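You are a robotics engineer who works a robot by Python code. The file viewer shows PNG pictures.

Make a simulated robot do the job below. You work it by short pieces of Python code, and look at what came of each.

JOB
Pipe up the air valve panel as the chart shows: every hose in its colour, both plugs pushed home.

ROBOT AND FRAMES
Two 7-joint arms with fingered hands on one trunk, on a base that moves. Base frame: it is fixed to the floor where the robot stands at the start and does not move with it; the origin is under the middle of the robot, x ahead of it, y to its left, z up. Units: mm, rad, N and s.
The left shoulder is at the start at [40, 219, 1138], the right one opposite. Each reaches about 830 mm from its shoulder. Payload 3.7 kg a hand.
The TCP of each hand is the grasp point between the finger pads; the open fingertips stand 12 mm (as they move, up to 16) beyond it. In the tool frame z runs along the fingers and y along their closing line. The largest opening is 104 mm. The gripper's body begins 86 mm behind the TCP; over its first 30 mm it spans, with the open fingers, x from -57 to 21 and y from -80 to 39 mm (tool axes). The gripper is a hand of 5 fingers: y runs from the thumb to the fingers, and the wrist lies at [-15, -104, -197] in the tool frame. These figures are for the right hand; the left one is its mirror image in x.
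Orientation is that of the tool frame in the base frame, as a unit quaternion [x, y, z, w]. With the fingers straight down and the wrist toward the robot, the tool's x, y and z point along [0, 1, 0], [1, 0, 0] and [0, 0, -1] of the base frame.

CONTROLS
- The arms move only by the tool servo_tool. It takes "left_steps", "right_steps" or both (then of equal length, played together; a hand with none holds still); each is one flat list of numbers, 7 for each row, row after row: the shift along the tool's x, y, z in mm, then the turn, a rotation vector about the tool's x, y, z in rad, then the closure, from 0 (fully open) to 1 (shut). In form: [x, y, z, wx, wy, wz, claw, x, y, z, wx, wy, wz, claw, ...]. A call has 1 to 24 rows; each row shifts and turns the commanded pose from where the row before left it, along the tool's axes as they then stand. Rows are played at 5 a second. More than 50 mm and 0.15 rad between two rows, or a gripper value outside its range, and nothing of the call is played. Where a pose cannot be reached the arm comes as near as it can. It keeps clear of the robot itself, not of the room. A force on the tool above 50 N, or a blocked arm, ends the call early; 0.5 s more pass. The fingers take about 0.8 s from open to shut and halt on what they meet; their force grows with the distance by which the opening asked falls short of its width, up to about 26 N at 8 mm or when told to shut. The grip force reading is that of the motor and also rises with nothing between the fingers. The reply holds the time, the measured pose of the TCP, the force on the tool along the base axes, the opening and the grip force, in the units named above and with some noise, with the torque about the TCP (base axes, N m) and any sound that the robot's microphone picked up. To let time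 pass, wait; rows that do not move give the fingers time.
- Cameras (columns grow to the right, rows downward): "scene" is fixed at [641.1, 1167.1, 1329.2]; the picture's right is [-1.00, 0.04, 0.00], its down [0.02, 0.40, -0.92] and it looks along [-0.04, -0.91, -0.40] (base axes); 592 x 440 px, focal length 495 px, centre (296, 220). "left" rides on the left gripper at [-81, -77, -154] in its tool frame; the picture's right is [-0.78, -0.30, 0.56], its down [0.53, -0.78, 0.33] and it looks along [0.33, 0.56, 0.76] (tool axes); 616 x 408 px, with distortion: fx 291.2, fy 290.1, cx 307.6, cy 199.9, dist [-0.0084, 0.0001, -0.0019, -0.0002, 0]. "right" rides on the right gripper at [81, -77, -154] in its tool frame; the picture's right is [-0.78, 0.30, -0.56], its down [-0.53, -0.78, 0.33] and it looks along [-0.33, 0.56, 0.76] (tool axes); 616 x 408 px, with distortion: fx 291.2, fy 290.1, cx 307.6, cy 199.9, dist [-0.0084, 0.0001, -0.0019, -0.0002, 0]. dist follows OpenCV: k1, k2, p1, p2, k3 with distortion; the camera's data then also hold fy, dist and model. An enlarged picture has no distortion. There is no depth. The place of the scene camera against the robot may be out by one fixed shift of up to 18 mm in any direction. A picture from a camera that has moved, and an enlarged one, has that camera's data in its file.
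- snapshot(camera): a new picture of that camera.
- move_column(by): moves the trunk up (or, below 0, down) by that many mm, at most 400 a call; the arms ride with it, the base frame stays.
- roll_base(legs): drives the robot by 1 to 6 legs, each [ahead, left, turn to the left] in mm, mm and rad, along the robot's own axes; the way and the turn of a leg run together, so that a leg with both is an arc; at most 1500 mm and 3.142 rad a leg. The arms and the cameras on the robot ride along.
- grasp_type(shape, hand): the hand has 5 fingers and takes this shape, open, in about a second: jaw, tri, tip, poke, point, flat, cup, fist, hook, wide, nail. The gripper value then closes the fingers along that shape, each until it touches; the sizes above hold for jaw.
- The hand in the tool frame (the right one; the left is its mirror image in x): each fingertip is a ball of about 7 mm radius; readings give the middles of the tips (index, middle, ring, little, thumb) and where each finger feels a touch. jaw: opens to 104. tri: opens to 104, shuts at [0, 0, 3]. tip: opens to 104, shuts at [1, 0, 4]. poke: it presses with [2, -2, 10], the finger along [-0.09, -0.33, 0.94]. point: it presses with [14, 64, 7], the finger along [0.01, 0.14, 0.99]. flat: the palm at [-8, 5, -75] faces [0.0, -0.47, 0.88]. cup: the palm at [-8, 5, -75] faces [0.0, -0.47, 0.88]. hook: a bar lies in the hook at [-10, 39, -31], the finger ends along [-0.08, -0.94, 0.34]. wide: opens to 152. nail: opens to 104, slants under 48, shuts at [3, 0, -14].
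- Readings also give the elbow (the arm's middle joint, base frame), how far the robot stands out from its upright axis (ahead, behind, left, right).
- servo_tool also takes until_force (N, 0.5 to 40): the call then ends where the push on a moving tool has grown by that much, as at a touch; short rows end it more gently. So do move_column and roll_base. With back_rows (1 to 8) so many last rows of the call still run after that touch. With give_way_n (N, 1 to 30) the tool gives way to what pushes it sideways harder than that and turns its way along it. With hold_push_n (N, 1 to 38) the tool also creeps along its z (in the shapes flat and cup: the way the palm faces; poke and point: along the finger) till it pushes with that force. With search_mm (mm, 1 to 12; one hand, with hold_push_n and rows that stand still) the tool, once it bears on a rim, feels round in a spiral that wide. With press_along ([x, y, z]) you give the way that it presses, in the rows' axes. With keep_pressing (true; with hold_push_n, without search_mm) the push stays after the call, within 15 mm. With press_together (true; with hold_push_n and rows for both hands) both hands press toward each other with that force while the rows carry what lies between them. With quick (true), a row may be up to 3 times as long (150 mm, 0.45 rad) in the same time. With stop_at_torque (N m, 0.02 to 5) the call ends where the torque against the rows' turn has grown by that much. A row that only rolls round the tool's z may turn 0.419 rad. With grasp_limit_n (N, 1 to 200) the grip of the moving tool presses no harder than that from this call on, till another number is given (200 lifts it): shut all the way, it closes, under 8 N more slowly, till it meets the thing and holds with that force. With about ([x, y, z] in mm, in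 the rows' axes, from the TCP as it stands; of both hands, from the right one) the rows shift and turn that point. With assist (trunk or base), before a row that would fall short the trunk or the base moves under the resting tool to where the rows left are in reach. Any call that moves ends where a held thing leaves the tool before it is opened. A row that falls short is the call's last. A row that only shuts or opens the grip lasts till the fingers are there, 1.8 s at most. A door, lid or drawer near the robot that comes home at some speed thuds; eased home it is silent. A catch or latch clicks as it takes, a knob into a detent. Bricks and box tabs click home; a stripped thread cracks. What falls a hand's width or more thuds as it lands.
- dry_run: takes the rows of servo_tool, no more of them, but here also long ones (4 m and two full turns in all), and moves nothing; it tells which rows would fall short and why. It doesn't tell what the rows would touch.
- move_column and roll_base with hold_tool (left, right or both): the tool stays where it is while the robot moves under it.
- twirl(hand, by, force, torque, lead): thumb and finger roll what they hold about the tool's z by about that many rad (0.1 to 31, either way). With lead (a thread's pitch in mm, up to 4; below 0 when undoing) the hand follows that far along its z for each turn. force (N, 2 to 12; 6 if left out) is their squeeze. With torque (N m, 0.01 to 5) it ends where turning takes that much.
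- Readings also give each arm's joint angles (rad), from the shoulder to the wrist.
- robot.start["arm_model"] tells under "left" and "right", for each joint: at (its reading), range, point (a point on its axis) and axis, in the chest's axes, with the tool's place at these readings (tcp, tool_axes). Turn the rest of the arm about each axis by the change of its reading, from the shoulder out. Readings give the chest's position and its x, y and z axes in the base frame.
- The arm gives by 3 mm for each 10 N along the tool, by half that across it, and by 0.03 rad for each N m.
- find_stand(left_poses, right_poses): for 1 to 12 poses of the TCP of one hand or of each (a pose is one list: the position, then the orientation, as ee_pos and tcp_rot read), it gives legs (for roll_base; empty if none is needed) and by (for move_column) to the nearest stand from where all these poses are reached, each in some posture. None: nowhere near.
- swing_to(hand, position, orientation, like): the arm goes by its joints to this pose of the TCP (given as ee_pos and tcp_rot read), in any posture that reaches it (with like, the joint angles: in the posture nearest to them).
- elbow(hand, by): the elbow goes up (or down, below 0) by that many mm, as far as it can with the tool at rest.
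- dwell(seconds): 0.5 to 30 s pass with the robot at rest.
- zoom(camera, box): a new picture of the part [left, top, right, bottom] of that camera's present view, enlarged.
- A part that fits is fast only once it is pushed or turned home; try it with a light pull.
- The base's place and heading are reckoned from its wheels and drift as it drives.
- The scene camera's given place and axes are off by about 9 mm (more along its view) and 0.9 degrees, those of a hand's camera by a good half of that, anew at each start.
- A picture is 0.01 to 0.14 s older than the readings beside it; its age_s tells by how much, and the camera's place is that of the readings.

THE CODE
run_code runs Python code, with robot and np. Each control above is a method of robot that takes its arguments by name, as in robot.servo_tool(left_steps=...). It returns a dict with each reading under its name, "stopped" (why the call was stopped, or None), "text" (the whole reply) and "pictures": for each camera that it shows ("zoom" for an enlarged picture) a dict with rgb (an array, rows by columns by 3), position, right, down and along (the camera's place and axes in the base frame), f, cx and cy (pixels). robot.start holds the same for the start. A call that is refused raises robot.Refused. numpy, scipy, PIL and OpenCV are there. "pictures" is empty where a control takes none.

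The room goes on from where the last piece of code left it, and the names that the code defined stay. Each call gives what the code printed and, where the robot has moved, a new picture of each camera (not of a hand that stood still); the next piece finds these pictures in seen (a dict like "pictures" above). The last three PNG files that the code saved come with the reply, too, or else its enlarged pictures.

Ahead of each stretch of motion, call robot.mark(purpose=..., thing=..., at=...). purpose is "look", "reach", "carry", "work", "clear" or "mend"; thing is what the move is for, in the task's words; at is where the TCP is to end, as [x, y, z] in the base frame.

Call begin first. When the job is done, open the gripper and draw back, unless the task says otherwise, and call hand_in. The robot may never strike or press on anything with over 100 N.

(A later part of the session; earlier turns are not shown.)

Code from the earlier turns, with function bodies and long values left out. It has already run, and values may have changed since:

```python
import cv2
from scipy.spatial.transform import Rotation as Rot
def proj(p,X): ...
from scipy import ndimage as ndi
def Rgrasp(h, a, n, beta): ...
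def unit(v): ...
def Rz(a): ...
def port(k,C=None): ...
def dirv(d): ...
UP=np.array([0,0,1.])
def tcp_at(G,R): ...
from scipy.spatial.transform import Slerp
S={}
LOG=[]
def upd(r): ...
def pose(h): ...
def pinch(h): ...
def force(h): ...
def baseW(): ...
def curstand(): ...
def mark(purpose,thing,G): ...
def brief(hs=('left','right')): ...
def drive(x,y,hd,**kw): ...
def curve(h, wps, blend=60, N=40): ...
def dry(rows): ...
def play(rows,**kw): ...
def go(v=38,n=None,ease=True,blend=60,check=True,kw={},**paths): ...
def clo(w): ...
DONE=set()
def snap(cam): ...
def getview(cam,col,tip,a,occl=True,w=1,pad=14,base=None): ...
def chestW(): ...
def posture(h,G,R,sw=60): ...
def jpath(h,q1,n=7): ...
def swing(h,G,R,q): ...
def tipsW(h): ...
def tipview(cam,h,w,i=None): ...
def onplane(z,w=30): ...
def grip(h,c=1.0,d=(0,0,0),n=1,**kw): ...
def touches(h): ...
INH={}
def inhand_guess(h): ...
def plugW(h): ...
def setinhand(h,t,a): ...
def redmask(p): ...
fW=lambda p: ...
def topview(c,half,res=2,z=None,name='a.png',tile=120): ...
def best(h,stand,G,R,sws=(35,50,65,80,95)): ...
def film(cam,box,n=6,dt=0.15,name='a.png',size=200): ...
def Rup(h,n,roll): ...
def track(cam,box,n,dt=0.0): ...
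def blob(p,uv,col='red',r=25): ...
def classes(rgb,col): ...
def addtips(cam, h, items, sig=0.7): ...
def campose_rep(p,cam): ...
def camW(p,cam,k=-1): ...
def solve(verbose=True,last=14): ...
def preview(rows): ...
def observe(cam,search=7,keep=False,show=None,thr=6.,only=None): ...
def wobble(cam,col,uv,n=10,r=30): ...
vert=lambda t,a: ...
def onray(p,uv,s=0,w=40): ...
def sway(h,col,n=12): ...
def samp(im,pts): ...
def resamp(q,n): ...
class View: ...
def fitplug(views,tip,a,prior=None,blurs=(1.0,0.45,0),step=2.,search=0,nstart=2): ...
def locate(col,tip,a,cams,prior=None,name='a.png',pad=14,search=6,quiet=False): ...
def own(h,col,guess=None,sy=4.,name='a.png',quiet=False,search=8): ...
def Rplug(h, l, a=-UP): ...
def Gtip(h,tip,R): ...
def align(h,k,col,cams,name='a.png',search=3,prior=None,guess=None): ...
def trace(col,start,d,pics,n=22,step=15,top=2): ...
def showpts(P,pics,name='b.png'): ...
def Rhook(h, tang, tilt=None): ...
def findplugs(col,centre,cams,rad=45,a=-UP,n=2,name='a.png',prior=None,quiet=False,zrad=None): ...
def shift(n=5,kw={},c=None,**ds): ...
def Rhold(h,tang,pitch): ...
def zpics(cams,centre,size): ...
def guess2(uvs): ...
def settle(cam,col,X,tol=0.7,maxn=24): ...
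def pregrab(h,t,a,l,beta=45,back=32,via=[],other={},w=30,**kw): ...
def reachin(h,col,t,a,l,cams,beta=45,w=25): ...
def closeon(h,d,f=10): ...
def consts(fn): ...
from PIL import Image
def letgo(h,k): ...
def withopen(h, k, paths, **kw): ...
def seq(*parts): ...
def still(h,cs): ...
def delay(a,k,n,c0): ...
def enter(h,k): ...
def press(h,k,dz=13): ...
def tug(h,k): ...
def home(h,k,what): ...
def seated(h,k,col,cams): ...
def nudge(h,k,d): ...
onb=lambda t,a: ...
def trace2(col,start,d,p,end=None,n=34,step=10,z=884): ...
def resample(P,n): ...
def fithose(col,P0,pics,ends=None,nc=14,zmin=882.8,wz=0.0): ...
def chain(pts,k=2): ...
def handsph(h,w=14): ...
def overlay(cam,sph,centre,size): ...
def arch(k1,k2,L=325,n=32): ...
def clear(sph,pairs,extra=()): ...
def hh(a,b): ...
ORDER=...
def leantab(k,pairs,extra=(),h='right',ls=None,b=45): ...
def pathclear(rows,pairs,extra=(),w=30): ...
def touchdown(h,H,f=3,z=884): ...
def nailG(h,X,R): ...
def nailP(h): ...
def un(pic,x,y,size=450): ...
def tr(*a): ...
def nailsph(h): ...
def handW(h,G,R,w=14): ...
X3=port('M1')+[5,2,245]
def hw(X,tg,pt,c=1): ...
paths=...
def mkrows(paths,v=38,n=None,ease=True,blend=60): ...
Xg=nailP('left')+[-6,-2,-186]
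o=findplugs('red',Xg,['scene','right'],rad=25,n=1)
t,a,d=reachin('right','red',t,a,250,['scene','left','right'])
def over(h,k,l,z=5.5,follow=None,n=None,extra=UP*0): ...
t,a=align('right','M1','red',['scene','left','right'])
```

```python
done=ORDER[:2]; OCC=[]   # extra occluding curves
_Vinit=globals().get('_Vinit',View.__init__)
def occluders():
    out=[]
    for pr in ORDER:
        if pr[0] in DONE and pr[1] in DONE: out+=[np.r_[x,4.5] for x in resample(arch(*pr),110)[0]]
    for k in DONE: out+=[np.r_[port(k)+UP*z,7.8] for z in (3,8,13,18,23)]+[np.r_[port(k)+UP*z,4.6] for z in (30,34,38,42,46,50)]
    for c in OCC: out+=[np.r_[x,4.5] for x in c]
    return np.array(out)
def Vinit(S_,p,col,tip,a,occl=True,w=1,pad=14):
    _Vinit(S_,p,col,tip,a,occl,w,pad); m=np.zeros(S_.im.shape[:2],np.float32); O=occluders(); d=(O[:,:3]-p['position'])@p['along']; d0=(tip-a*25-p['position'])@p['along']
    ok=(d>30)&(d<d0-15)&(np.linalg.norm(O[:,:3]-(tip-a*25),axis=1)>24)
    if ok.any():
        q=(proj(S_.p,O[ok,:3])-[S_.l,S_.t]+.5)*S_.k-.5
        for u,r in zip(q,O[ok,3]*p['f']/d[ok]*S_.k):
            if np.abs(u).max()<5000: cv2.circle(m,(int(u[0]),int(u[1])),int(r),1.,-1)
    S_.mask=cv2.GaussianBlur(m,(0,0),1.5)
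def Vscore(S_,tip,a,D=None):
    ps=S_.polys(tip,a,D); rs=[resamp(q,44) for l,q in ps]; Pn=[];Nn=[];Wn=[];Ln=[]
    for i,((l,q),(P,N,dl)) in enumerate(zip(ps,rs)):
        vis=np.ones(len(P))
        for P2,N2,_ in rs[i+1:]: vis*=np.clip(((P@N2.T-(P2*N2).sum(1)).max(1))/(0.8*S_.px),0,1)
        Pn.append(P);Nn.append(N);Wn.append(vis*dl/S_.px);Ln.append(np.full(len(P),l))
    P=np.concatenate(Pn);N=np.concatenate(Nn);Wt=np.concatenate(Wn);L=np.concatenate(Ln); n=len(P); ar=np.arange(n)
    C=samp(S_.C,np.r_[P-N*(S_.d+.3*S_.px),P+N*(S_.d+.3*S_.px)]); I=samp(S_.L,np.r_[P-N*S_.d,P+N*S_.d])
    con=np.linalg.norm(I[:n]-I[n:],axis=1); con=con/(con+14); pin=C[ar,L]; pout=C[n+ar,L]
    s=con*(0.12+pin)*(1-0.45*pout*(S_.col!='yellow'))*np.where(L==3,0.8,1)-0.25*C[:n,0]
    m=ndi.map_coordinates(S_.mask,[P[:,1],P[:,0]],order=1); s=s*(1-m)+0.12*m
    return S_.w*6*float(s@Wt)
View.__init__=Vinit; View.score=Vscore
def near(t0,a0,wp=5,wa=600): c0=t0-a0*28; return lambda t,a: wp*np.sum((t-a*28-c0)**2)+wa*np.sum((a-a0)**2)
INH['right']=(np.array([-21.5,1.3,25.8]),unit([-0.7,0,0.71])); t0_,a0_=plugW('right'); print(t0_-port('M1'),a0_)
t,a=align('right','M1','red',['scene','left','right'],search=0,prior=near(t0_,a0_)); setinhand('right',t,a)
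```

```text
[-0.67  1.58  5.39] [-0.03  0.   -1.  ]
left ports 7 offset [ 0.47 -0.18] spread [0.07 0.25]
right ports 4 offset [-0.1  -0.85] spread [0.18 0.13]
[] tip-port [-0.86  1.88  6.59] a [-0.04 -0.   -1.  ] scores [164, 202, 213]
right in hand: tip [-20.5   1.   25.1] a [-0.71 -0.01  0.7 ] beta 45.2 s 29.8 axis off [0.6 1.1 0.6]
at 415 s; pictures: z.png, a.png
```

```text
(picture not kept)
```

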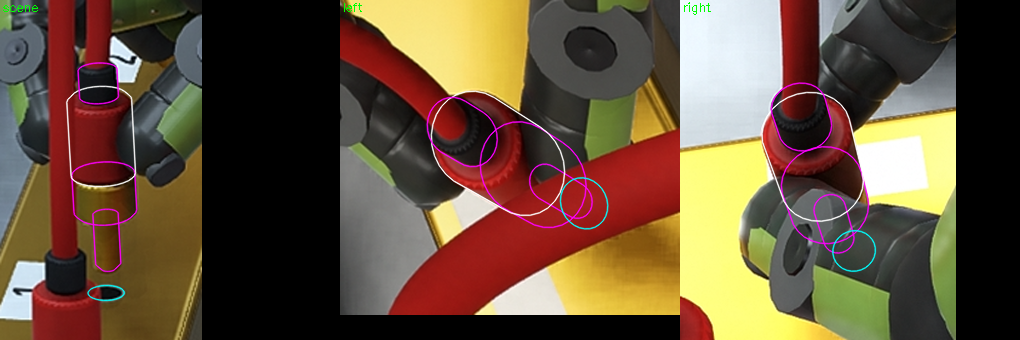

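```python
def enter(h,k):
    X=port(k); R0=pose(h)[1]; t,a=plugW(h); ax=np.cross(a,-UP); R=Rot.from_rotvec(ax).as_matrix()@R0 if np.linalg.norm(ax)>0.035 else R0
    if np.linalg.norm((X-t)[:2])>1.2 or R is not R0 or t[2]-X[2]>7:
        play(mkrows({h:[(Gtip(h,X+UP*3,R),R,1)]},n=2 if np.linalg.norm(X+UP*3-t)<8 else 3)); t,a=plugW(h); R=pose(h)[1]; print('over',(t-X).round(1))
    d=X+UP*1.5-t; rb=np.zeros((8,7)); rb[0,:3]=R.T@(d*[1,1,.4]); rb[1,:3]=R.T@(d*[0,0,.6]); rb[2:,:3]=R.T@np.array([0,0,-10/6]); rb[:,6]=1
    r=play({h:rb},until_force=5); tt=plugW(h)[0]-X; print('enter',bool(r['stopped']),tt.round(1),force(h).round(1),'snap' in r['text']); return tt[2]
ok=home('right','M1','red plug in manifold 1')
t,a=seated('right','M1','red',['scene','left','right']); brief(['left'])
```

```text
over [-3.   1.2  2.7]
enter True [ 3.6 -1.5 -0. ] [ 0.1 -0.2  1.7] False
not entered
left ports 7 offset [0.43 0.09] spread [0.12 0.25]
right ports 3 offset [ 0.98 -0.92] spread [0.18 0.05]
[] tip-port [ 2.58 -1.25 -0.34] a [-0.01  0.   -1.  ] scores [134, 220, 200]
STOPPED: stopped in row 7 (right hand): the force on the tool changed by as much as was asked; the commanded pose now lies on the row's line, as far along as the tool got
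right joints allow a turn about the tool's z of: [1.571, -4.189] | stopped in row 7 (right hand): the force on the tool changed by as much as was asked; the commanded pose now lies on the row's line, as far along as the tool got
left G [  90.6  186.9 1128.6] F [-0.1  1.1 -0.2] w 0.2 gf 4.7 elb [-121.  458. 1140.] q [ 1.37  0.26 -0.69  1.06  1.72 -1.56 -0.85]
at 418 s; pictures: scene, right, z.png, a.png
```

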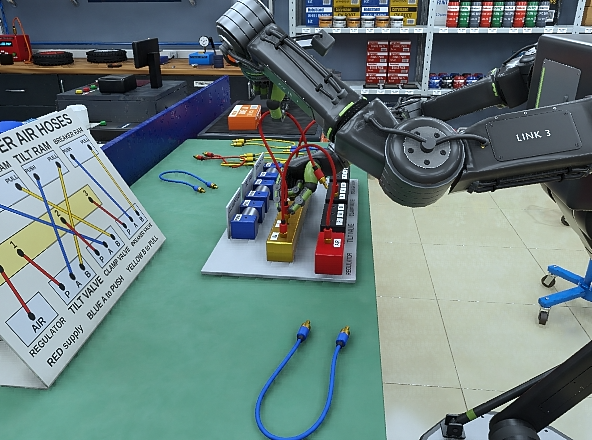

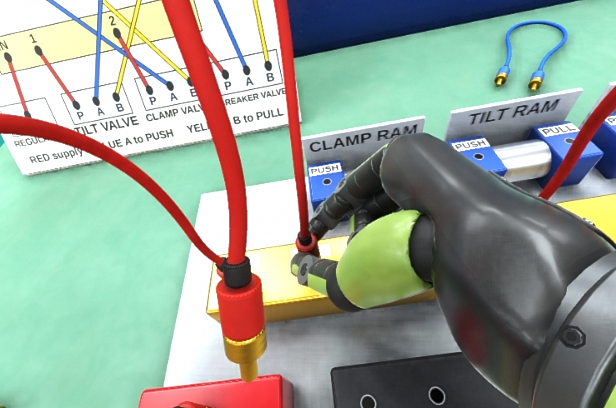

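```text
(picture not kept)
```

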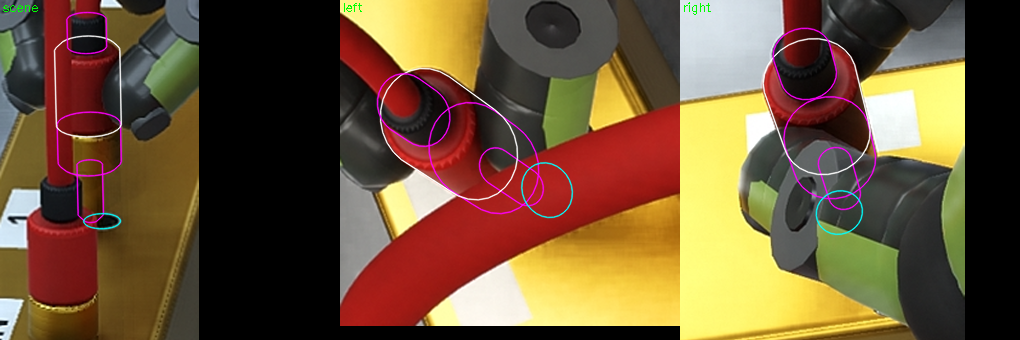

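```python
def enter(h,k):
    X=port(k); R0=pose(h)[1]; t,a=plugW(h); ax=np.cross(a,-UP); R=Rot.from_rotvec(ax).as_matrix()@R0 if np.linalg.norm(ax)>0.045 else R0
    ra=mkrows({h:[(Gtip(h,X+UP*2.5,R),R,1)]},n=2 if np.linalg.norm(X+UP*2.5-t)<8 else 3)[h]
    rb=np.zeros((7,7)); rb[1:,:3]=R.T@np.array([0,0,-11/6]); rb[:,6]=1
    r=play({h:np.r_[ra,rb]},until_force=5); tt=plugW(h)[0]-X; print('enter',bool(r['stopped']),tt.round(1),force(h).round(1),'snap' in r['text']); return tt[2]
def nudge(h,k,d):
    R=pose(h)[1]; rows=np.zeros((9,7)); rows[0,:3]=R.T@UP*2; rows[1,:3]=R.T@np.array([d[0],d[1],0]); rows[3:,:3]=R.T@np.array([0,0,-10.5/6]); rows[:,6]=1
    r=play({h:rows},until_force=5); tt=plugW(h)[0]-port(k); print('nudge',bool(r['stopped']),tt.round(1),force(h).round(1)); return tt[2]
z=nudge('right','M1',[-2.7,1.25])
if z<-3.5 and press('right','M1',float(np.clip(z+20,9,14))): tug('right','M1')
brief(['right']); print(touches('right'))
t,a=seated('right','M1','red',['scene','left','right'])
```

```text
nudge False [ 0.   0.2 -5.7] [ 0.4 -0.7  4.9]
press None [ -0.    0.2 -15.4] [ 1.1 -2.6 11.2] ['heard: snap']
pull None [  1.2  -0.1 -12.7] [-1.6 -0.6  0. ]
right joints allow a turn about the tool's z of: [1.571, -4.189]
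right G [ 82.1 195.  947.9] F [-1.6 -0.6  0. ] w 12.0 gf 13.0 elb [-174. -182. 1046.] q [ 1.03  0.49 -1.28  1.88  0.32 -1.14  2.06]
['right_fingertips: [[1.2, 11.7, 2.7], [-7.4, -2.0, -57.9], [-25.3, -4.9, -66.3], [-37.2, -4.6, -70.4], [-0.9, -12.8, 2.4]]', 'right_touch: [[0.6, 7.1, 3.3], -, -, -, [0.3, -6.6, 2.7]]']
left ports 7 offset [0.57 0.22] spread [0.09 0.21]
right ports 4 offset [-0.   -1.08] spread [0.31 0.44]
[] tip-port [  0.08  -0.53 -13.2 ] a [-0.01 -0.02 -1.  ] scores [159, 188, 175]
at 424 s; pictures: scene, right, z.png, a.png
```

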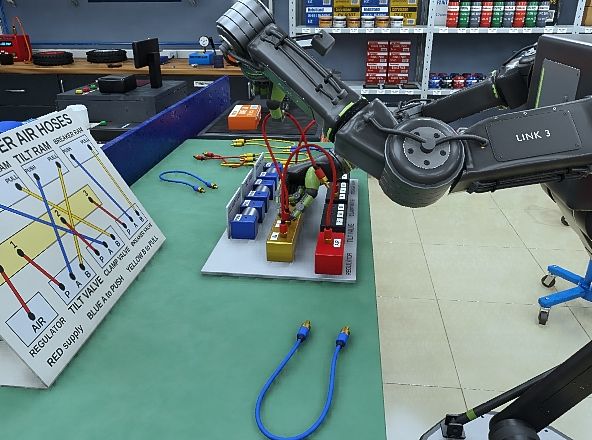

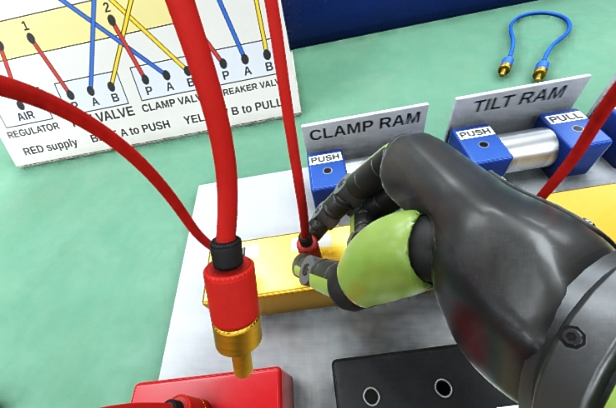

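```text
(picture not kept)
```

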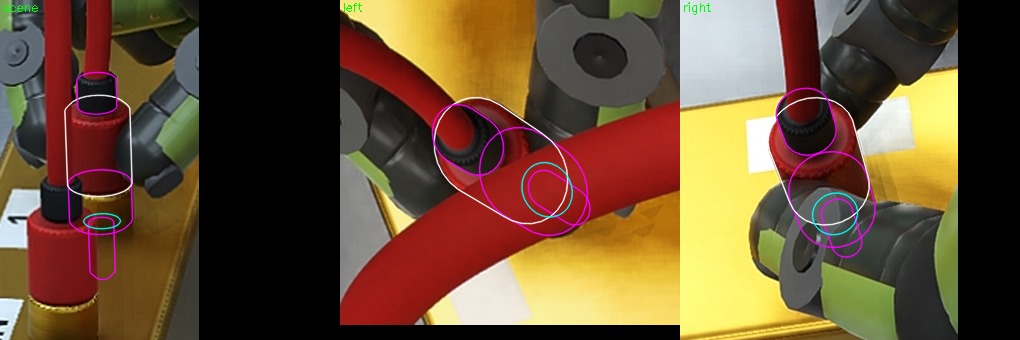

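```python
def tug(h,k):
    for i in range(2):
        f=force(h)[2]
        if f<-1.8: break
        y=pose(h)[1][:,1]*[1,1,0]; dz=(f+3.5)*1.0; r=shift(5 if f>3 else 2,kw=dict(until_force=float(max(f,0)+5)),**{h:UP*dz+y*0.1*dz}); print('pull',bool(r['stopped']),(plugW(h)[0]-port(k)).round(1),force(h).round(1))
    return force(h)[2]
tug('right','M1'); t,a=seated('right','M1','red',['scene','right'])
N=nailP('left'); o=findplugs('red',N+[-75,8,-98],['left','right'],rad=30,a=unit([-.55,0,-.83]),n=1,name='b.png'); tB,aB=o[0][:2]; print(N,tB-aB*31-N)
XH=np.array([47,182,1122.]); Q=Rz(np.radians(12)); G2=XH+Q@(tB-aB*31-N); a2=Q@aB; print(G2,a2)
for l in (235,245,255,265):
    R=Rgrasp('right',a2,dirv(l),np.radians(45)); print(l,best('right',curstand(),G2,R),clear(handW('right',G2,R,26),done),clear(handW('right',G2+dirv(l)*40,R,32),done),hh(handW('right',G2,R),handW('left',*hw(XH,10,15)[:2])))
print(clear(handW('left',*hw(XH,10,15)[:2]),done))
```

```text
pull False [ 2.7 -0.4 -8. ] [-1.1 -0.4 -3.1]
right ports 3 offset [ 1.04 -1.42] spread [0.25 0.31]
[] tip-port [  1.23  -0.37 -11.05] a [-0.  0. -1.] scores [170, 177]
G [  22.4  208.  1036.8] tip [   5.4  212.  1011.2] a [-0.55  0.13 -0.83] scores [370, 399] coarse 4.57
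[  88.24  192.97 1144.9 ] [ -65.82   15.04 -108.11]
[ -20.5   183.02 1013.89] [-0.56  0.01 -0.83]
235 (0.56, 95) {'plug': (73, 'CP'), 'hose': (39, 'CP'), 'panel': 69} {'plug': (62, 'CP'), 'hose': (25, 'CP'), 'panel': 67} 18
245 (0.57, 80) {'plug': (63, 'CP'), 'hose': (33, 'CP'), 'panel': 68} {'plug': (49, 'CP'), 'hose': (10, 'CP'), 'panel': 66} 18
255 (0.59, 80) {'plug': (55, 'CP'), 'hose': (26, 'CP'), 'panel': 67} {'plug': (35, 'CP'), 'hose': (-5, 'CP'), 'panel': 66} 18
265 (0.64, 65) {'plug': (51, 'CP'), 'hose': (16, 'CP'), 'panel': 67} {'plug': (27, 'CP'), 'hose': (-16, 'CP'), 'panel': 66} 21
{'plug': (134, 'IN'), 'hose': (35, 'AIR'), 'panel': 182}
at 425 s; pictures: scene, right, z.png, a.png, b.png
```

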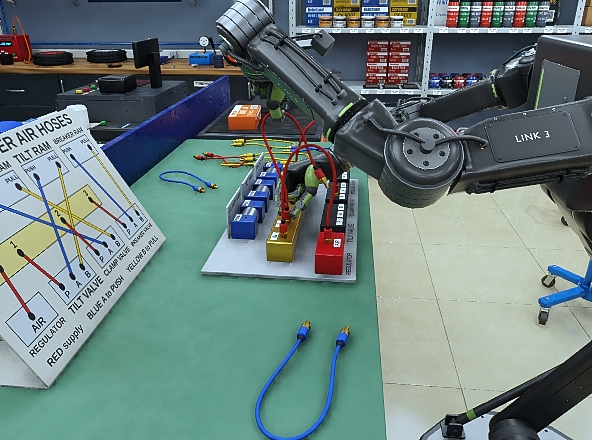

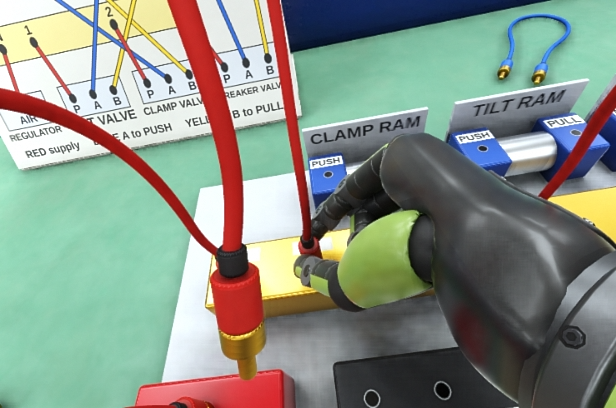

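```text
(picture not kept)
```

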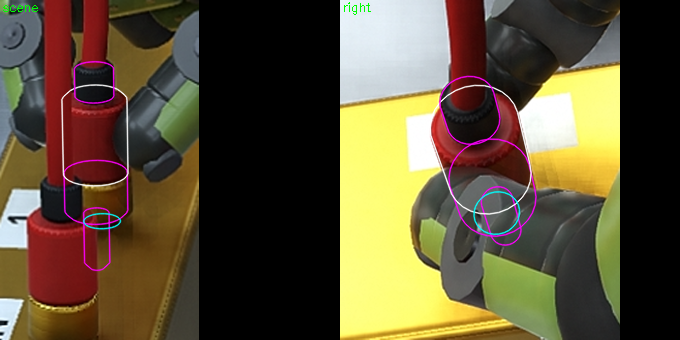

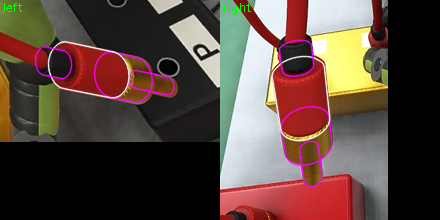

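```python
print(type(LOG),len(LOG))
for r in LOG[-5:]:
    tx=r['text'] if isinstance(r,dict) else str(r)
    print([l for l in tx.split('\n') if any(w in l for w in ('heard','right_ft_force','right_mean','right_ee_pos','stopped'))] or tx[:300])
p=zpics(['scene'],port('M1')+UP*12,40)[0]; Image.fromarray(p['rgb']).resize((888,660),Image.LANCZOS).save('b.png'); print(touches('right'))
```

```text
<class 'list'> 167
['right_ee_pos: [628.0, 283.7, 963.1]', 'right_ft_force: [0.1, -0.2, 1.7]', "stopped in row 7 (right hand): the force on the tool changed by as much as was asked; the commanded pose now lies on the row's line, as far along as the tool got"]
['right_ee_pos: [624.7, 285.9, 957.4]', 'right_ft_force: [0.3, -0.8, 4.9]']
['right_ee_pos: [624.3, 285.8, 947.7]', 'right_ft_force: [0.7, -2.7, 11.2]', 'heard: snap']
['right_ee_pos: [626.1, 285.6, 950.4]', 'right_ft_force: [-1.7, -0.3, 0.0]']
['right_ee_pos: [627.5, 285.0, 955.1]', 'right_ft_force: [-1.1, -0.2, -3.1]']
['right_fingertips: [[1.4, 11.3, 2.7], [-7.4, -2.0, -57.9], [-25.3, -4.9, -66.3], [-37.2, -4.6, -70.4], [-1.6, -11.8, 1.9]]', 'right_touch: [[0.8, 7.3, 2.8], -, -, -, [-1.7, -6.1, 2.8]]']
at 425 s; pictures: b.png
```

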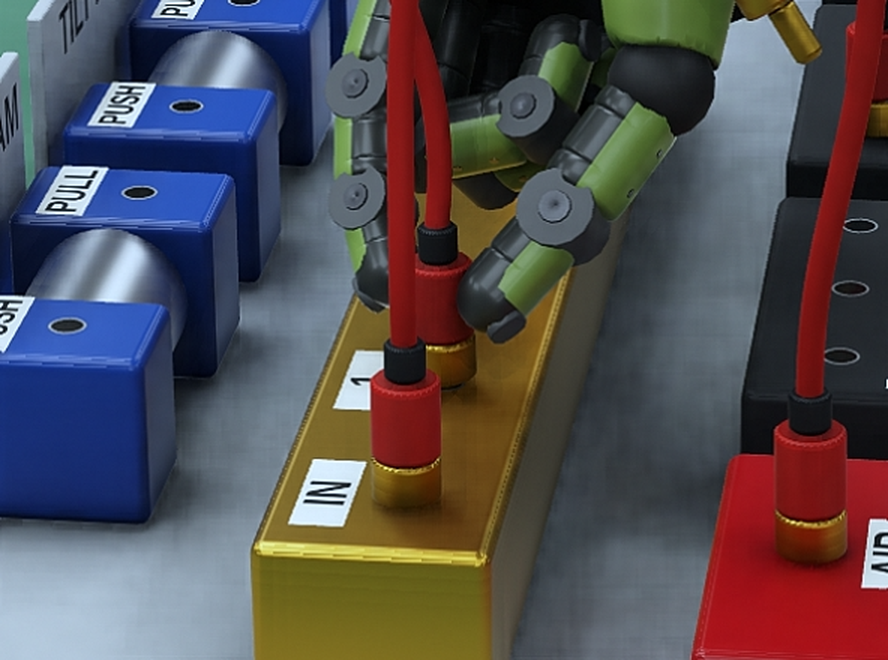

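```python
mark('mend','red plug in manifold 1',port('M1')+UP*34)
y=pose('right')[1][:,1]*[1,1,0]
r=shift(2,right=UP*3-y*1.0,kw=dict(until_force=4)); print(r['stopped'],S.get('heard') if 'heard' in r['text'] else '',(plugW('right')[0]-port('M1')).round(1),force('right'))
t,a=align('right','M1','red',['scene','right'],search=0,guess=(port('M1')-UP*8,-UP),prior=lambda t,a:1500*np.sum((a+UP)**2)+8*np.sum((t-port('M1'))[:2]**2))
```

```text
None pop [ 1.3 -0.2 -0. ] [-0.15  0.28  2.2 ]
right ports 3 offset [ 0.43 -0.63] spread [0.39 0.23]
[] tip-port [-0.31  0.36 -0.64] a [-0.04  0.01 -1.  ] scores [169, 179]
at 426 s; pictures: scene, right, z.png, a.png
```

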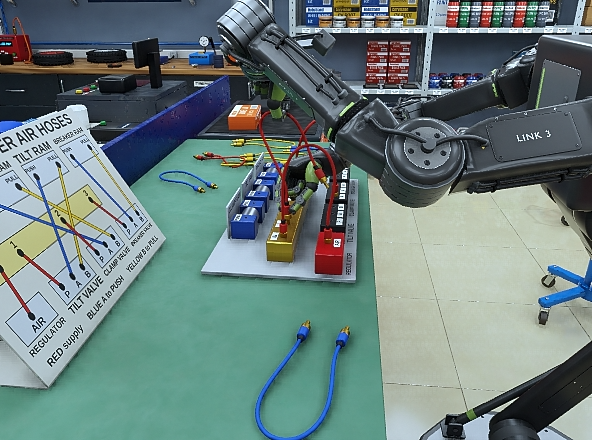

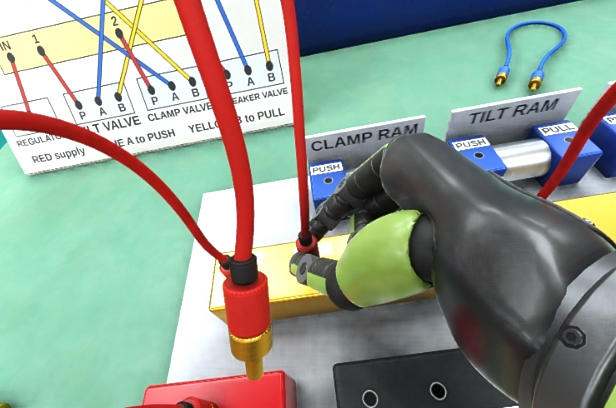

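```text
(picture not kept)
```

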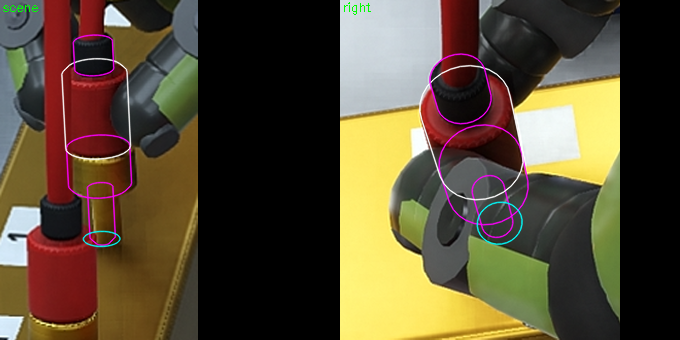

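```python
setinhand('right',t,a)
r=shift(2,right=UP*5.5); print('clear',force('right'))
z=nudge('right','M1',[0.2,-0.3]) if False else None
R=pose('right')[1]; rows=np.zeros((7,7)); rows[0,:3]=R.T@np.array([0.2,-0.3,-1.5]); rows[1:,:3]=R.T@np.array([0,0,-11/6]); rows[:,6]=1
r=play({'right':rows},until_force=6); print('enter',bool(r['stopped']),(plugW('right')[0]-port('M1')).round(1),force('right'))
if plugW('right')[0][2]-port('M1')[2]<-3:
    r=shift(9,right=-UP*18-y*1.2,kw=dict(until_force=13,grasp_limit_n=14)); print('press',bool(r['stopped']),(plugW('right')[0]-port('M1')).round(1),force('right'),'snap' in r['text'])
def depth(k,col,cams=['scene']):
    t,a=align('right',k,col,cams,search=0,guess=(port(k)-UP*12,-UP),prior=lambda t,a:3000*np.sum((a+UP)**2)+30*np.sum((t-port(k))[:2]**2)); return t[2]-port(k)[2]
depth('M1','red',['scene','right']); print(touches('right'))
```

```text
right in hand: tip [-21.   -0.8  25.4] a [-0.71 -0.05  0.7 ] beta 45.5 s 30.4 axis off [0.6 0.7 0.7]
clear [ 0.72 -0.09 -0.6 ]
enter True [-0.7  1.6  0.9] [-0.08 -0.11  2.7 ]
right ports 3 offset [ 1.53 -1.15] spread [0.04 0.29]
[] tip-port [-0.28  0.68 -0.27] a [-0.02 -0.01 -1.  ] scores [156, 161]
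['right_fingertips: [[1.4, 11.3, 2.7], [-7.4, -2.0, -57.9], [-25.3, -4.9, -66.3], [-37.2, -4.6, -70.4], [2.5, -11.8, 2.8]]', 'right_touch: [[0.8, 6.7, 3.3], -, -, -, [1.2, -7.0, 3.5]]']
at 429 s; pictures: scene, z.png, a.png
```

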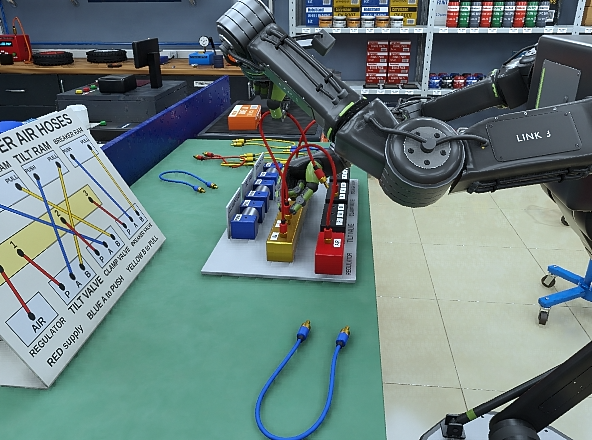

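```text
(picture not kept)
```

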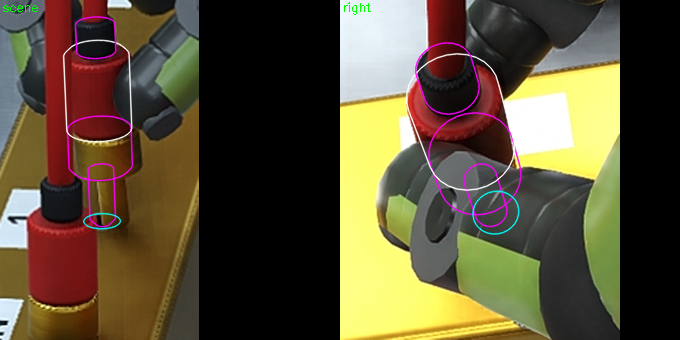

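```python
g=(port('M1')+[-1.8,2,0],unit([-0.08,0.03,-1]))
t,a=align('right','M1','red',['scene','left','right'],search=0,guess=g,prior=near(*g,wp=1,wa=100)); setinhand('right',t,a)
p=zpics(['scene'],port('M1')+UP*12,40)[0]; Image.fromarray(p['rgb'][110:330,190:400]).resize((840,880),Image.LANCZOS).save('b.png')
```

```text
left ports 7 offset [0.5  0.13] spread [0.1  0.27]
right ports 3 offset [ 1.53 -1.15] spread [0.04 0.29]
[] tip-port [-3.45  2.07 -0.1 ] a [-0.09  0.03 -0.99] scores [160, 160, 187]
right in hand: tip [-22.1  -3.5  25.7] a [-0.71 -0.1   0.69] beta 45.8 s 31.5 axis off [ 0.3 -0.4  0.3]
at 429 s; pictures: z.png, a.png, b.png
```

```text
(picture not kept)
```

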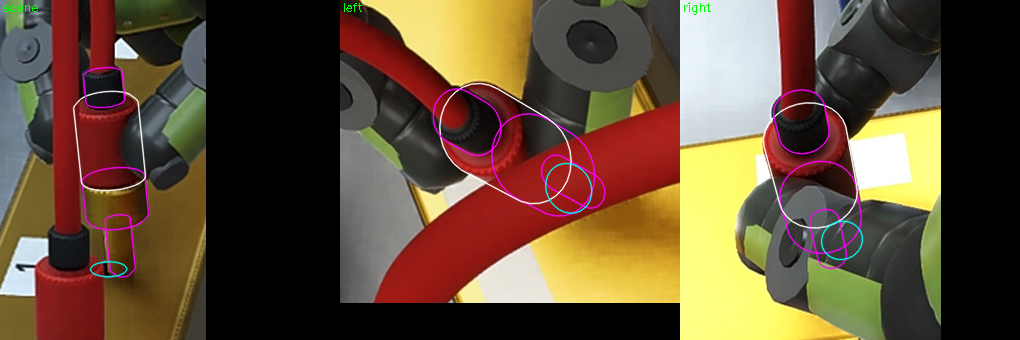

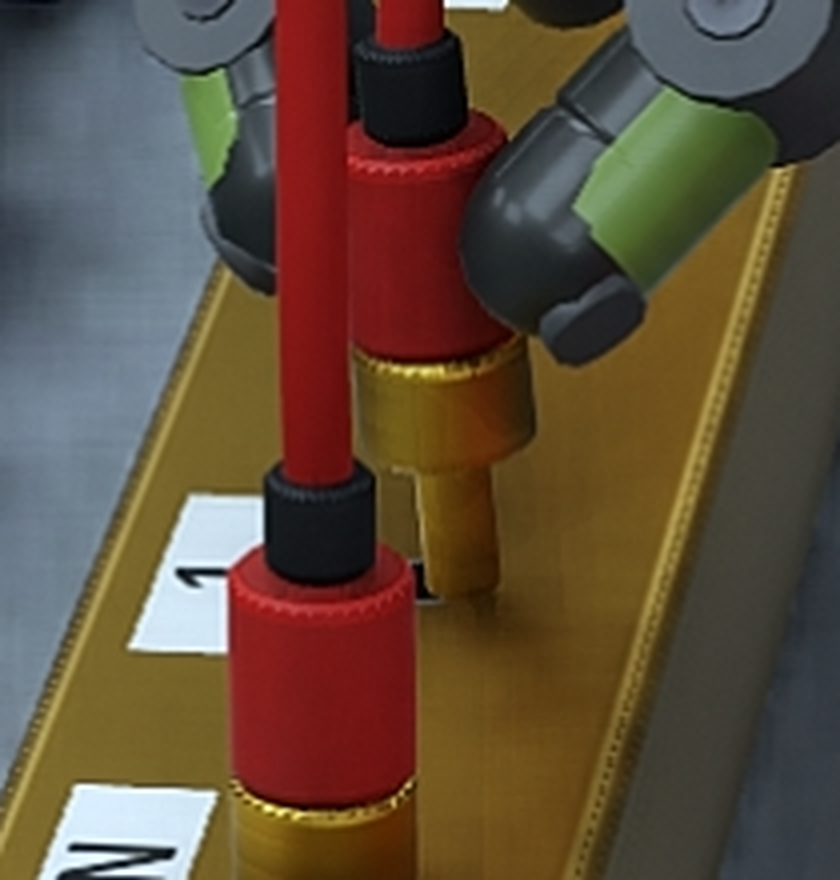

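```python
R=Rplug('right',250); X=port('M1')
play(mkrows({'right':[(pinch('right')+UP*5,None,1),(Gtip('right',X+UP*5.5,R),R,1)]},n=3))
g=plugW('right'); t,a=align('right','M1','red',['scene','left','right'],search=0,guess=g,prior=near(*g,wp=1,wa=100)); setinhand('right',t,a); print(touches('right'),force('right'))
```

```text
left ports 7 offset [0.48 0.03] spread [0.07 0.22]
right ports 1 offset [ 0.24 -0.32] spread [0. 0.]
[] tip-port [ 0.89 -0.39  4.65] a [ 0.04 -0.01 -1.  ] scores [199, 195, 187]
right in hand: tip [-22.4  -1.2  25.4] a [-0.71 -0.06  0.7 ] beta 45.7 s 31.4 axis off [-0.   0.8  0.1]
['right_fingertips: [[1.4, 11.3, 2.7], [-7.4, -2.0, -57.9], [-25.3, -4.9, -66.3], [-37.2, -4.6, -70.4], [0.1, -12.4, 1.3]]', 'right_touch: [[0.9, 6.6, 3.3], -, -, -, [0.8, -6.8, 3.1]]'] [ 0.72 -0.09  0.1 ]
at 430 s; pictures: scene, right, z.png, a.png
```

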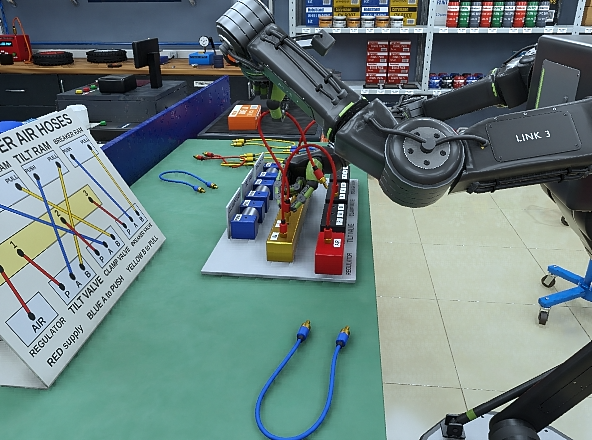

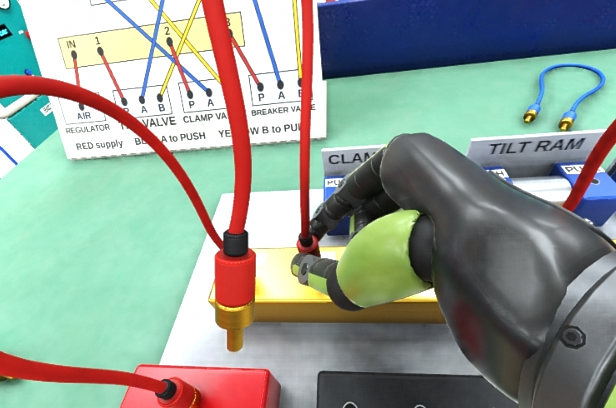

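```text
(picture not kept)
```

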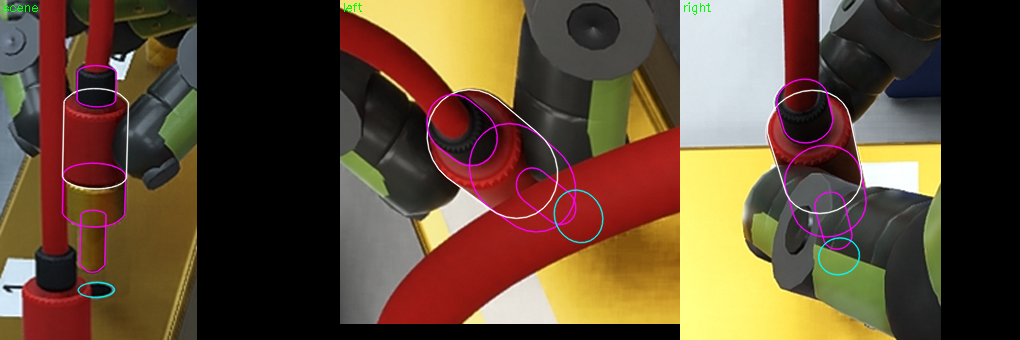

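```python
mark('work','push red plug in manifold 1 home',port('M1')+UP*18)
z=enter('right','M1')
if z<-3.5:
    r=shift(9,right=-UP*(z+23)-y*1.3,kw=dict(until_force=13,grasp_limit_n=14)); print('press',bool(r['stopped']),(plugW('right')[0]-port('M1')).round(1),force('right'),[l for l in r['text'].split('\n') if 'heard' in l])
depth('M1','red',['scene','right']); print(touches('right'))
```

```text
enter False [ 1.3 -2.3 -9.9] [0.1 0.1 2.7] False
press False [  0.5  -1.5 -16.8] [ 0.53 -0.83 11.3 ] ['heard: snap']
right ports 2 offset [ 0.03 -1.2 ] spread [0.11 0.01]
[] tip-port [ -0.12  -0.29 -13.4 ] a [-0.01 -0.01 -1.  ] scores [169, 178]
['right_fingertips: [[1.0, 12.1, 2.5], [-7.4, -2.0, -57.9], [-25.3, -4.9, -66.3], [-37.2, -4.6, -70.4], [3.6, -10.3, 2.1]]', 'right_touch: [[0.9, 8.4, 2.8], -, -, -, [2.0, -5.4, 1.8]]']
at 435 s; pictures: scene, right, z.png, a.png
```

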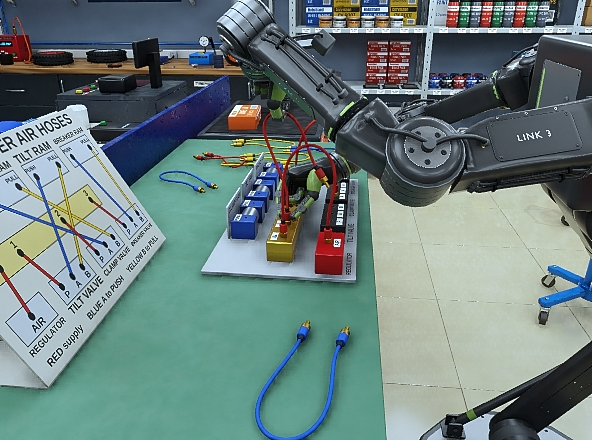

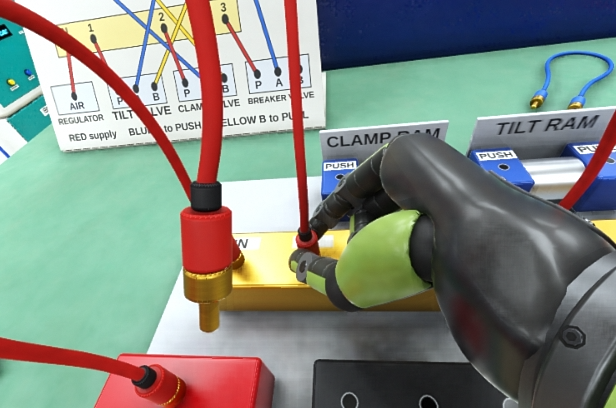

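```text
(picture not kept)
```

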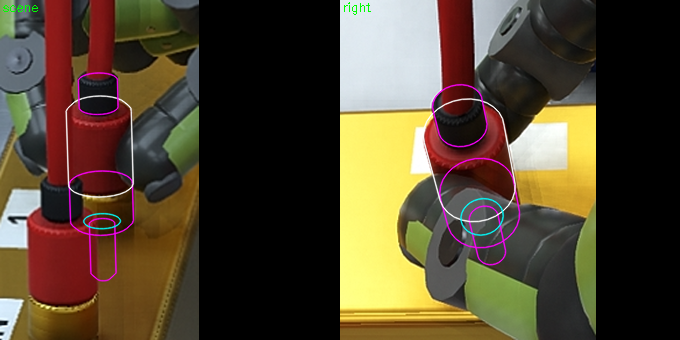

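```python
r=shift(5,right=UP*14.5+y*1.3,kw=dict(until_force=15)); print('pull',bool(r['stopped']),force('right'),[l for l in r['text'].split('\n') if 'heard' in l]); dp=depth('M1','red',['scene','right'])
if force('right')[2]>-2.2 and dp<-12.3:
    r=shift(2,right=UP*(force('right')[2]+3.2)*1.1); print('pull',force('right'),[l for l in r['text'].split('\n') if 'heard' in l]); dp=depth('M1','red',['scene','right'])
```

```text
pull False [-1.36  1.61 -0.6 ] []
right ports 2 offset [ 0.87 -0.42] spread [0.15 0.09]
[] tip-port [ -0.15   0.02 -13.07] a [ 0.01  0.02 -1.  ] scores [183, 178]
pull [-0.69 -0.11 -3.2 ] []
right ports 1 offset [-2.47  1.44] spread [0. 0.]
[] tip-port [ -0.09  -0.6  -10.95] a [-0.01  0.06 -1.  ] scores [193, 159]
at 437 s; pictures: scene, right, z.png, a.png
```

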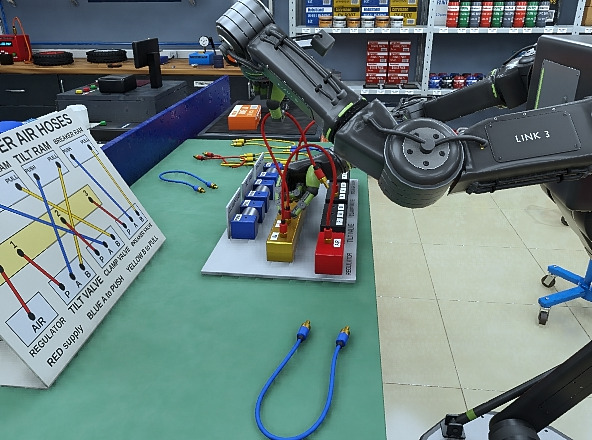

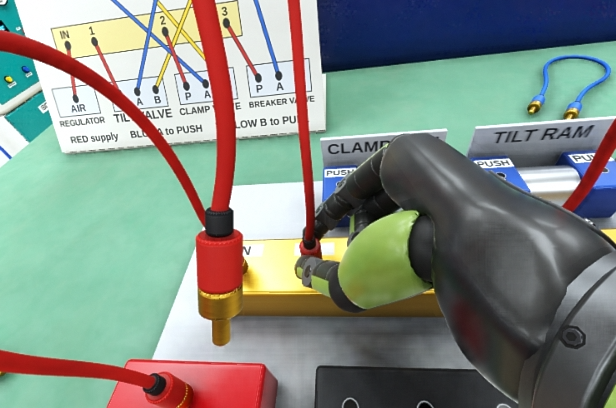

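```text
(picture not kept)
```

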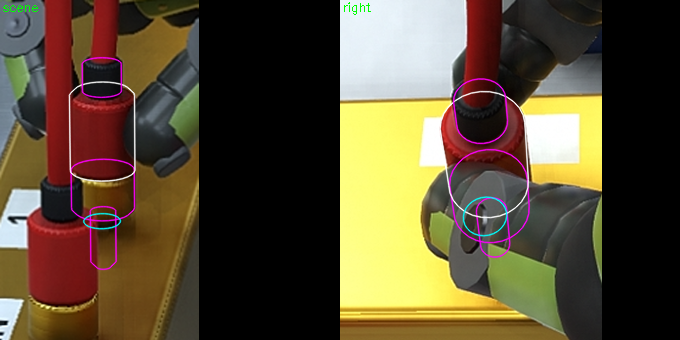

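```python
r=shift(2,right=-UP*3.6); print(force('right'),[l for l in r['text'].split('\n') if 'heard' in l]); dp=depth('M1','red',['scene']); print(touches('right'))
```

```text
[-0.37 -0.87 -1.1 ] []
[] tip-port [-0.13 -0.05 -9.54] a [-0.01 -0.   -1.  ] scores [191]
['right_fingertips: [[3.0, 12.5, 3.3], [-7.4, -2.0, -57.9], [-25.3, -4.9, -66.3], [-37.2, -4.6, -70.4], [-1.2, -11.3, 2.2]]', 'right_touch: [[1.2, 7.7, 3.3], -, -, -, [-0.7, -5.7, 2.0]]']
at 438 s; pictures: scene, a.png
```

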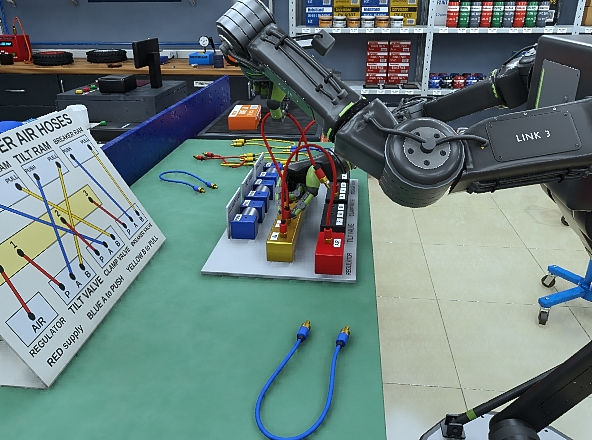

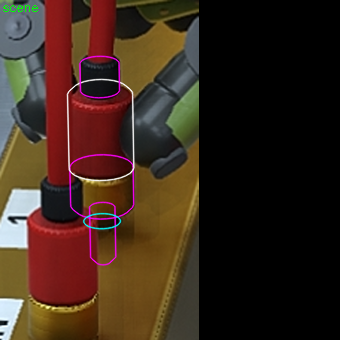

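```python
mark('work','push red plug in manifold 1 home',port('M1')+UP*18)
r=shift(6,right=-UP*14-y*1.0,kw=dict(until_force=11)); print(force('right'),[l for l in r['text'].split('\n') if 'heard' in l]); dp=depth('M1','red',['scene']); print(touches('right'))
def tug(h,k):
    f=force(h)[2]; y=pose(h)[1][:,1]*[1,1,0]; dz=(f+1.8)*1.08; r=shift(5 if f>3 else 2,kw=dict(until_force=float(max(f,0)+3)),**{h:UP*dz+y*0.1*dz}); print('pull',bool(r['stopped']),(plugW(h)[0]-port(k)).round(1),force(h).round(1),[l for l in r['text'].split('\n') if 'heard' in l])
    return force(h)[2]
N=nailP('left'); o=findplugs('red',N+[-66,15,-108],['left','right'],rad=25,a=unit([-.55,0.1,-.83]),n=1,name='b.png'); tB,aB=o[0][:2]
XH=np.array([50,180,1124.]); Q=Rz(np.radians(12)); G2=XH+Q@(tB-aB*31-N); a2=Q@aB; R2=Rgrasp('right',a2,dirv(240),np.radians(45)); G0=pinch('right'); R0=pose('right')[1]
paths={'right':[(G0+dirv(250)*30+UP*26,R0,clo(30)),(np.array([25,155,992]),None,clo(30)),(G2+dirv(240)*40,R2,clo(32))],'left':[hw(N,-2,18),hw(N+[-12,0,0],0,18),hw(XH,10,16)]}
rows=mkrows(paths,v=26); print(len(rows['left']),pathclear(rows,done,extra=['M1']),dry(rows))
```

```text
[ 0.55 -0.93  9.5 ] []
[] tip-port [ -0.02  -0.04 -11.58] a [-0.03 -0.01 -1.  ] scores [164]
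['right_fingertips: [[3.0, 12.5, 3.3], [-7.4, -2.0, -57.9], [-25.3, -4.9, -66.3], [-37.2, -4.6, -70.4], [4.0, -10.0, 2.1]]', 'right_touch: [[1.8, 9.1, 3.0], -, -, -, [4.1, -4.6, 2.0]]']
G [  21.   208.5 1039. ] tip [   3.6  212.5 1013.7] a [-0.56  0.13 -0.82] scores [416, 458] coarse 4.81
15 {'right': [('plug', ((5, 'M1'), 0)), ('hose', ((2, 'CP'), 3)), ('panel', (12, 0))], 'left': [('plug', ((131, 'M1'), 13)), ('hose', ((37, 'AIR'), 10)), ('panel', (183, 14))], 'hands': (46, 14)} every row is in reach
at 439 s; pictures: scene, right, a.png, b.png
```

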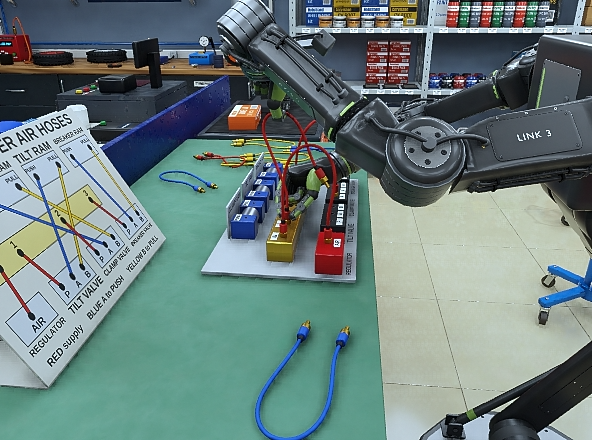

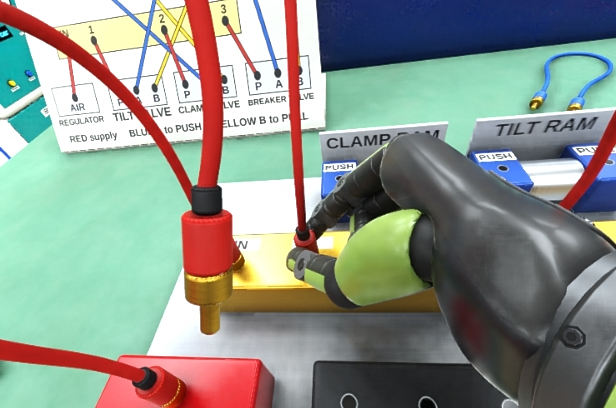

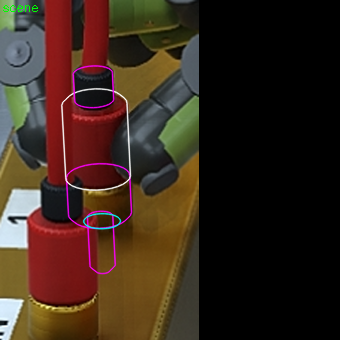

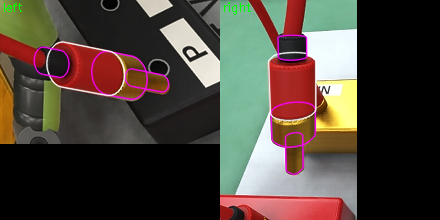

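```python
r=shift(4,right=[-1.4,0,-5],kw=dict(until_force=6)); print(force('right'),[l for l in r['text'].split('\n') if 'heard' in l]); dp=depth('M1','red',['scene','right']); print(touches('right'))
```

```text
[ 1.01 -1.26 12.7 ] []
right ports 2 offset [-0.53 -1.05] spread [0.02 0.  ]
[] tip-port [ -0.05  -0.2  -13.22] a [-0.01 -0.02 -1.  ] scores [169, 185]
['right_fingertips: [[1.8, 13.0, 4.0], [-7.4, -2.0, -57.9], [-25.3, -4.9, -66.3], [-37.2, -4.6, -70.4], [3.6, -9.3, 2.0]]', 'right_touch: [[2.3, 9.3, 3.4], -, -, -, [4.1, -4.1, 2.1]]']
at 441 s; pictures: scene, z.png, a.png
```

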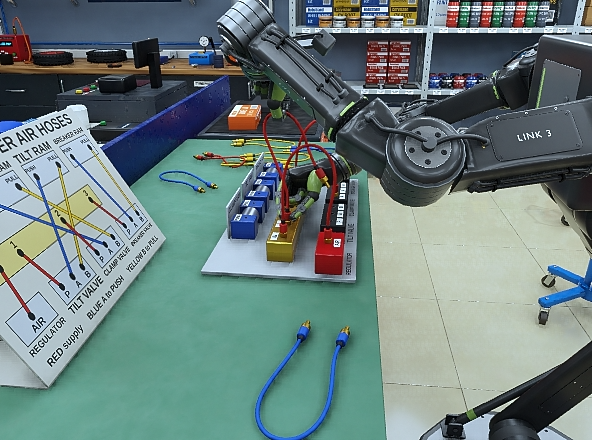

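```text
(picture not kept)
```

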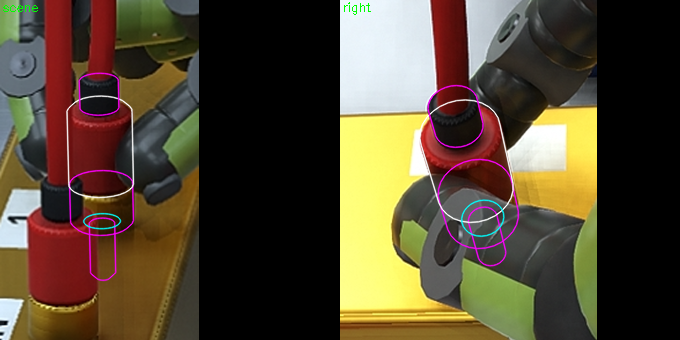

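```python
r=shift(3,right=UP*12+y*1.0); print(force('right'))
G0=pinch('right'); R0=pose('right')[1]
paths['right'][0]=(G0+dirv(250)*28+UP*26,R0,clo(30))
mark('reach','second plug of the red TP-M1 hose',G2+dirv(240)*40)
r=withopen('right','M1',paths,v=26,ease=3)
settle('right','red',G2)
o=findplugs('red',G2,['left','right'],rad=30,a=a2,n=1,name='b.png'); dp=depth('M1','red',['scene','left'])
```

```text
[ 1.85 -0.82  2.5 ]
left joints allow a turn about the tool's z of: [1.222, -3.665] | right joints allow a turn about the tool's z of: [1.222, -4.538]
right G [ -39.9  148.1 1019.2] F [-0.3 -0.1 -0.1] w 32.3 gf 0.1 elb [-164. -213. 1114.] q [ 1.27  0.6  -1.11  2.07  1.21 -1.61  2.16]
left G [  52.3  174.6 1105.7] F [-0.4 -0.6 -0.5] w 0.2 gf 4.0 elb [-140.  493. 1102.] q [ 1.23  0.37 -0.72  1.49  1.57 -1.4  -0.46]
settle [0.4 0.2]
G [ -12.7  182.  1012.2] tip [-29.4 183.5 986.2] a [-0.54  0.05 -0.84] scores [423, 403] coarse 4.17
left ports 6 offset [-0.26  0.25] spread [0.16 0.32]
[] tip-port [ -0.1   -0.28 -13.25] a [ 0. -0. -1.] scores [248, 324]
at 448 s; pictures: scene, right, left, b.png, z.png, a.png
```

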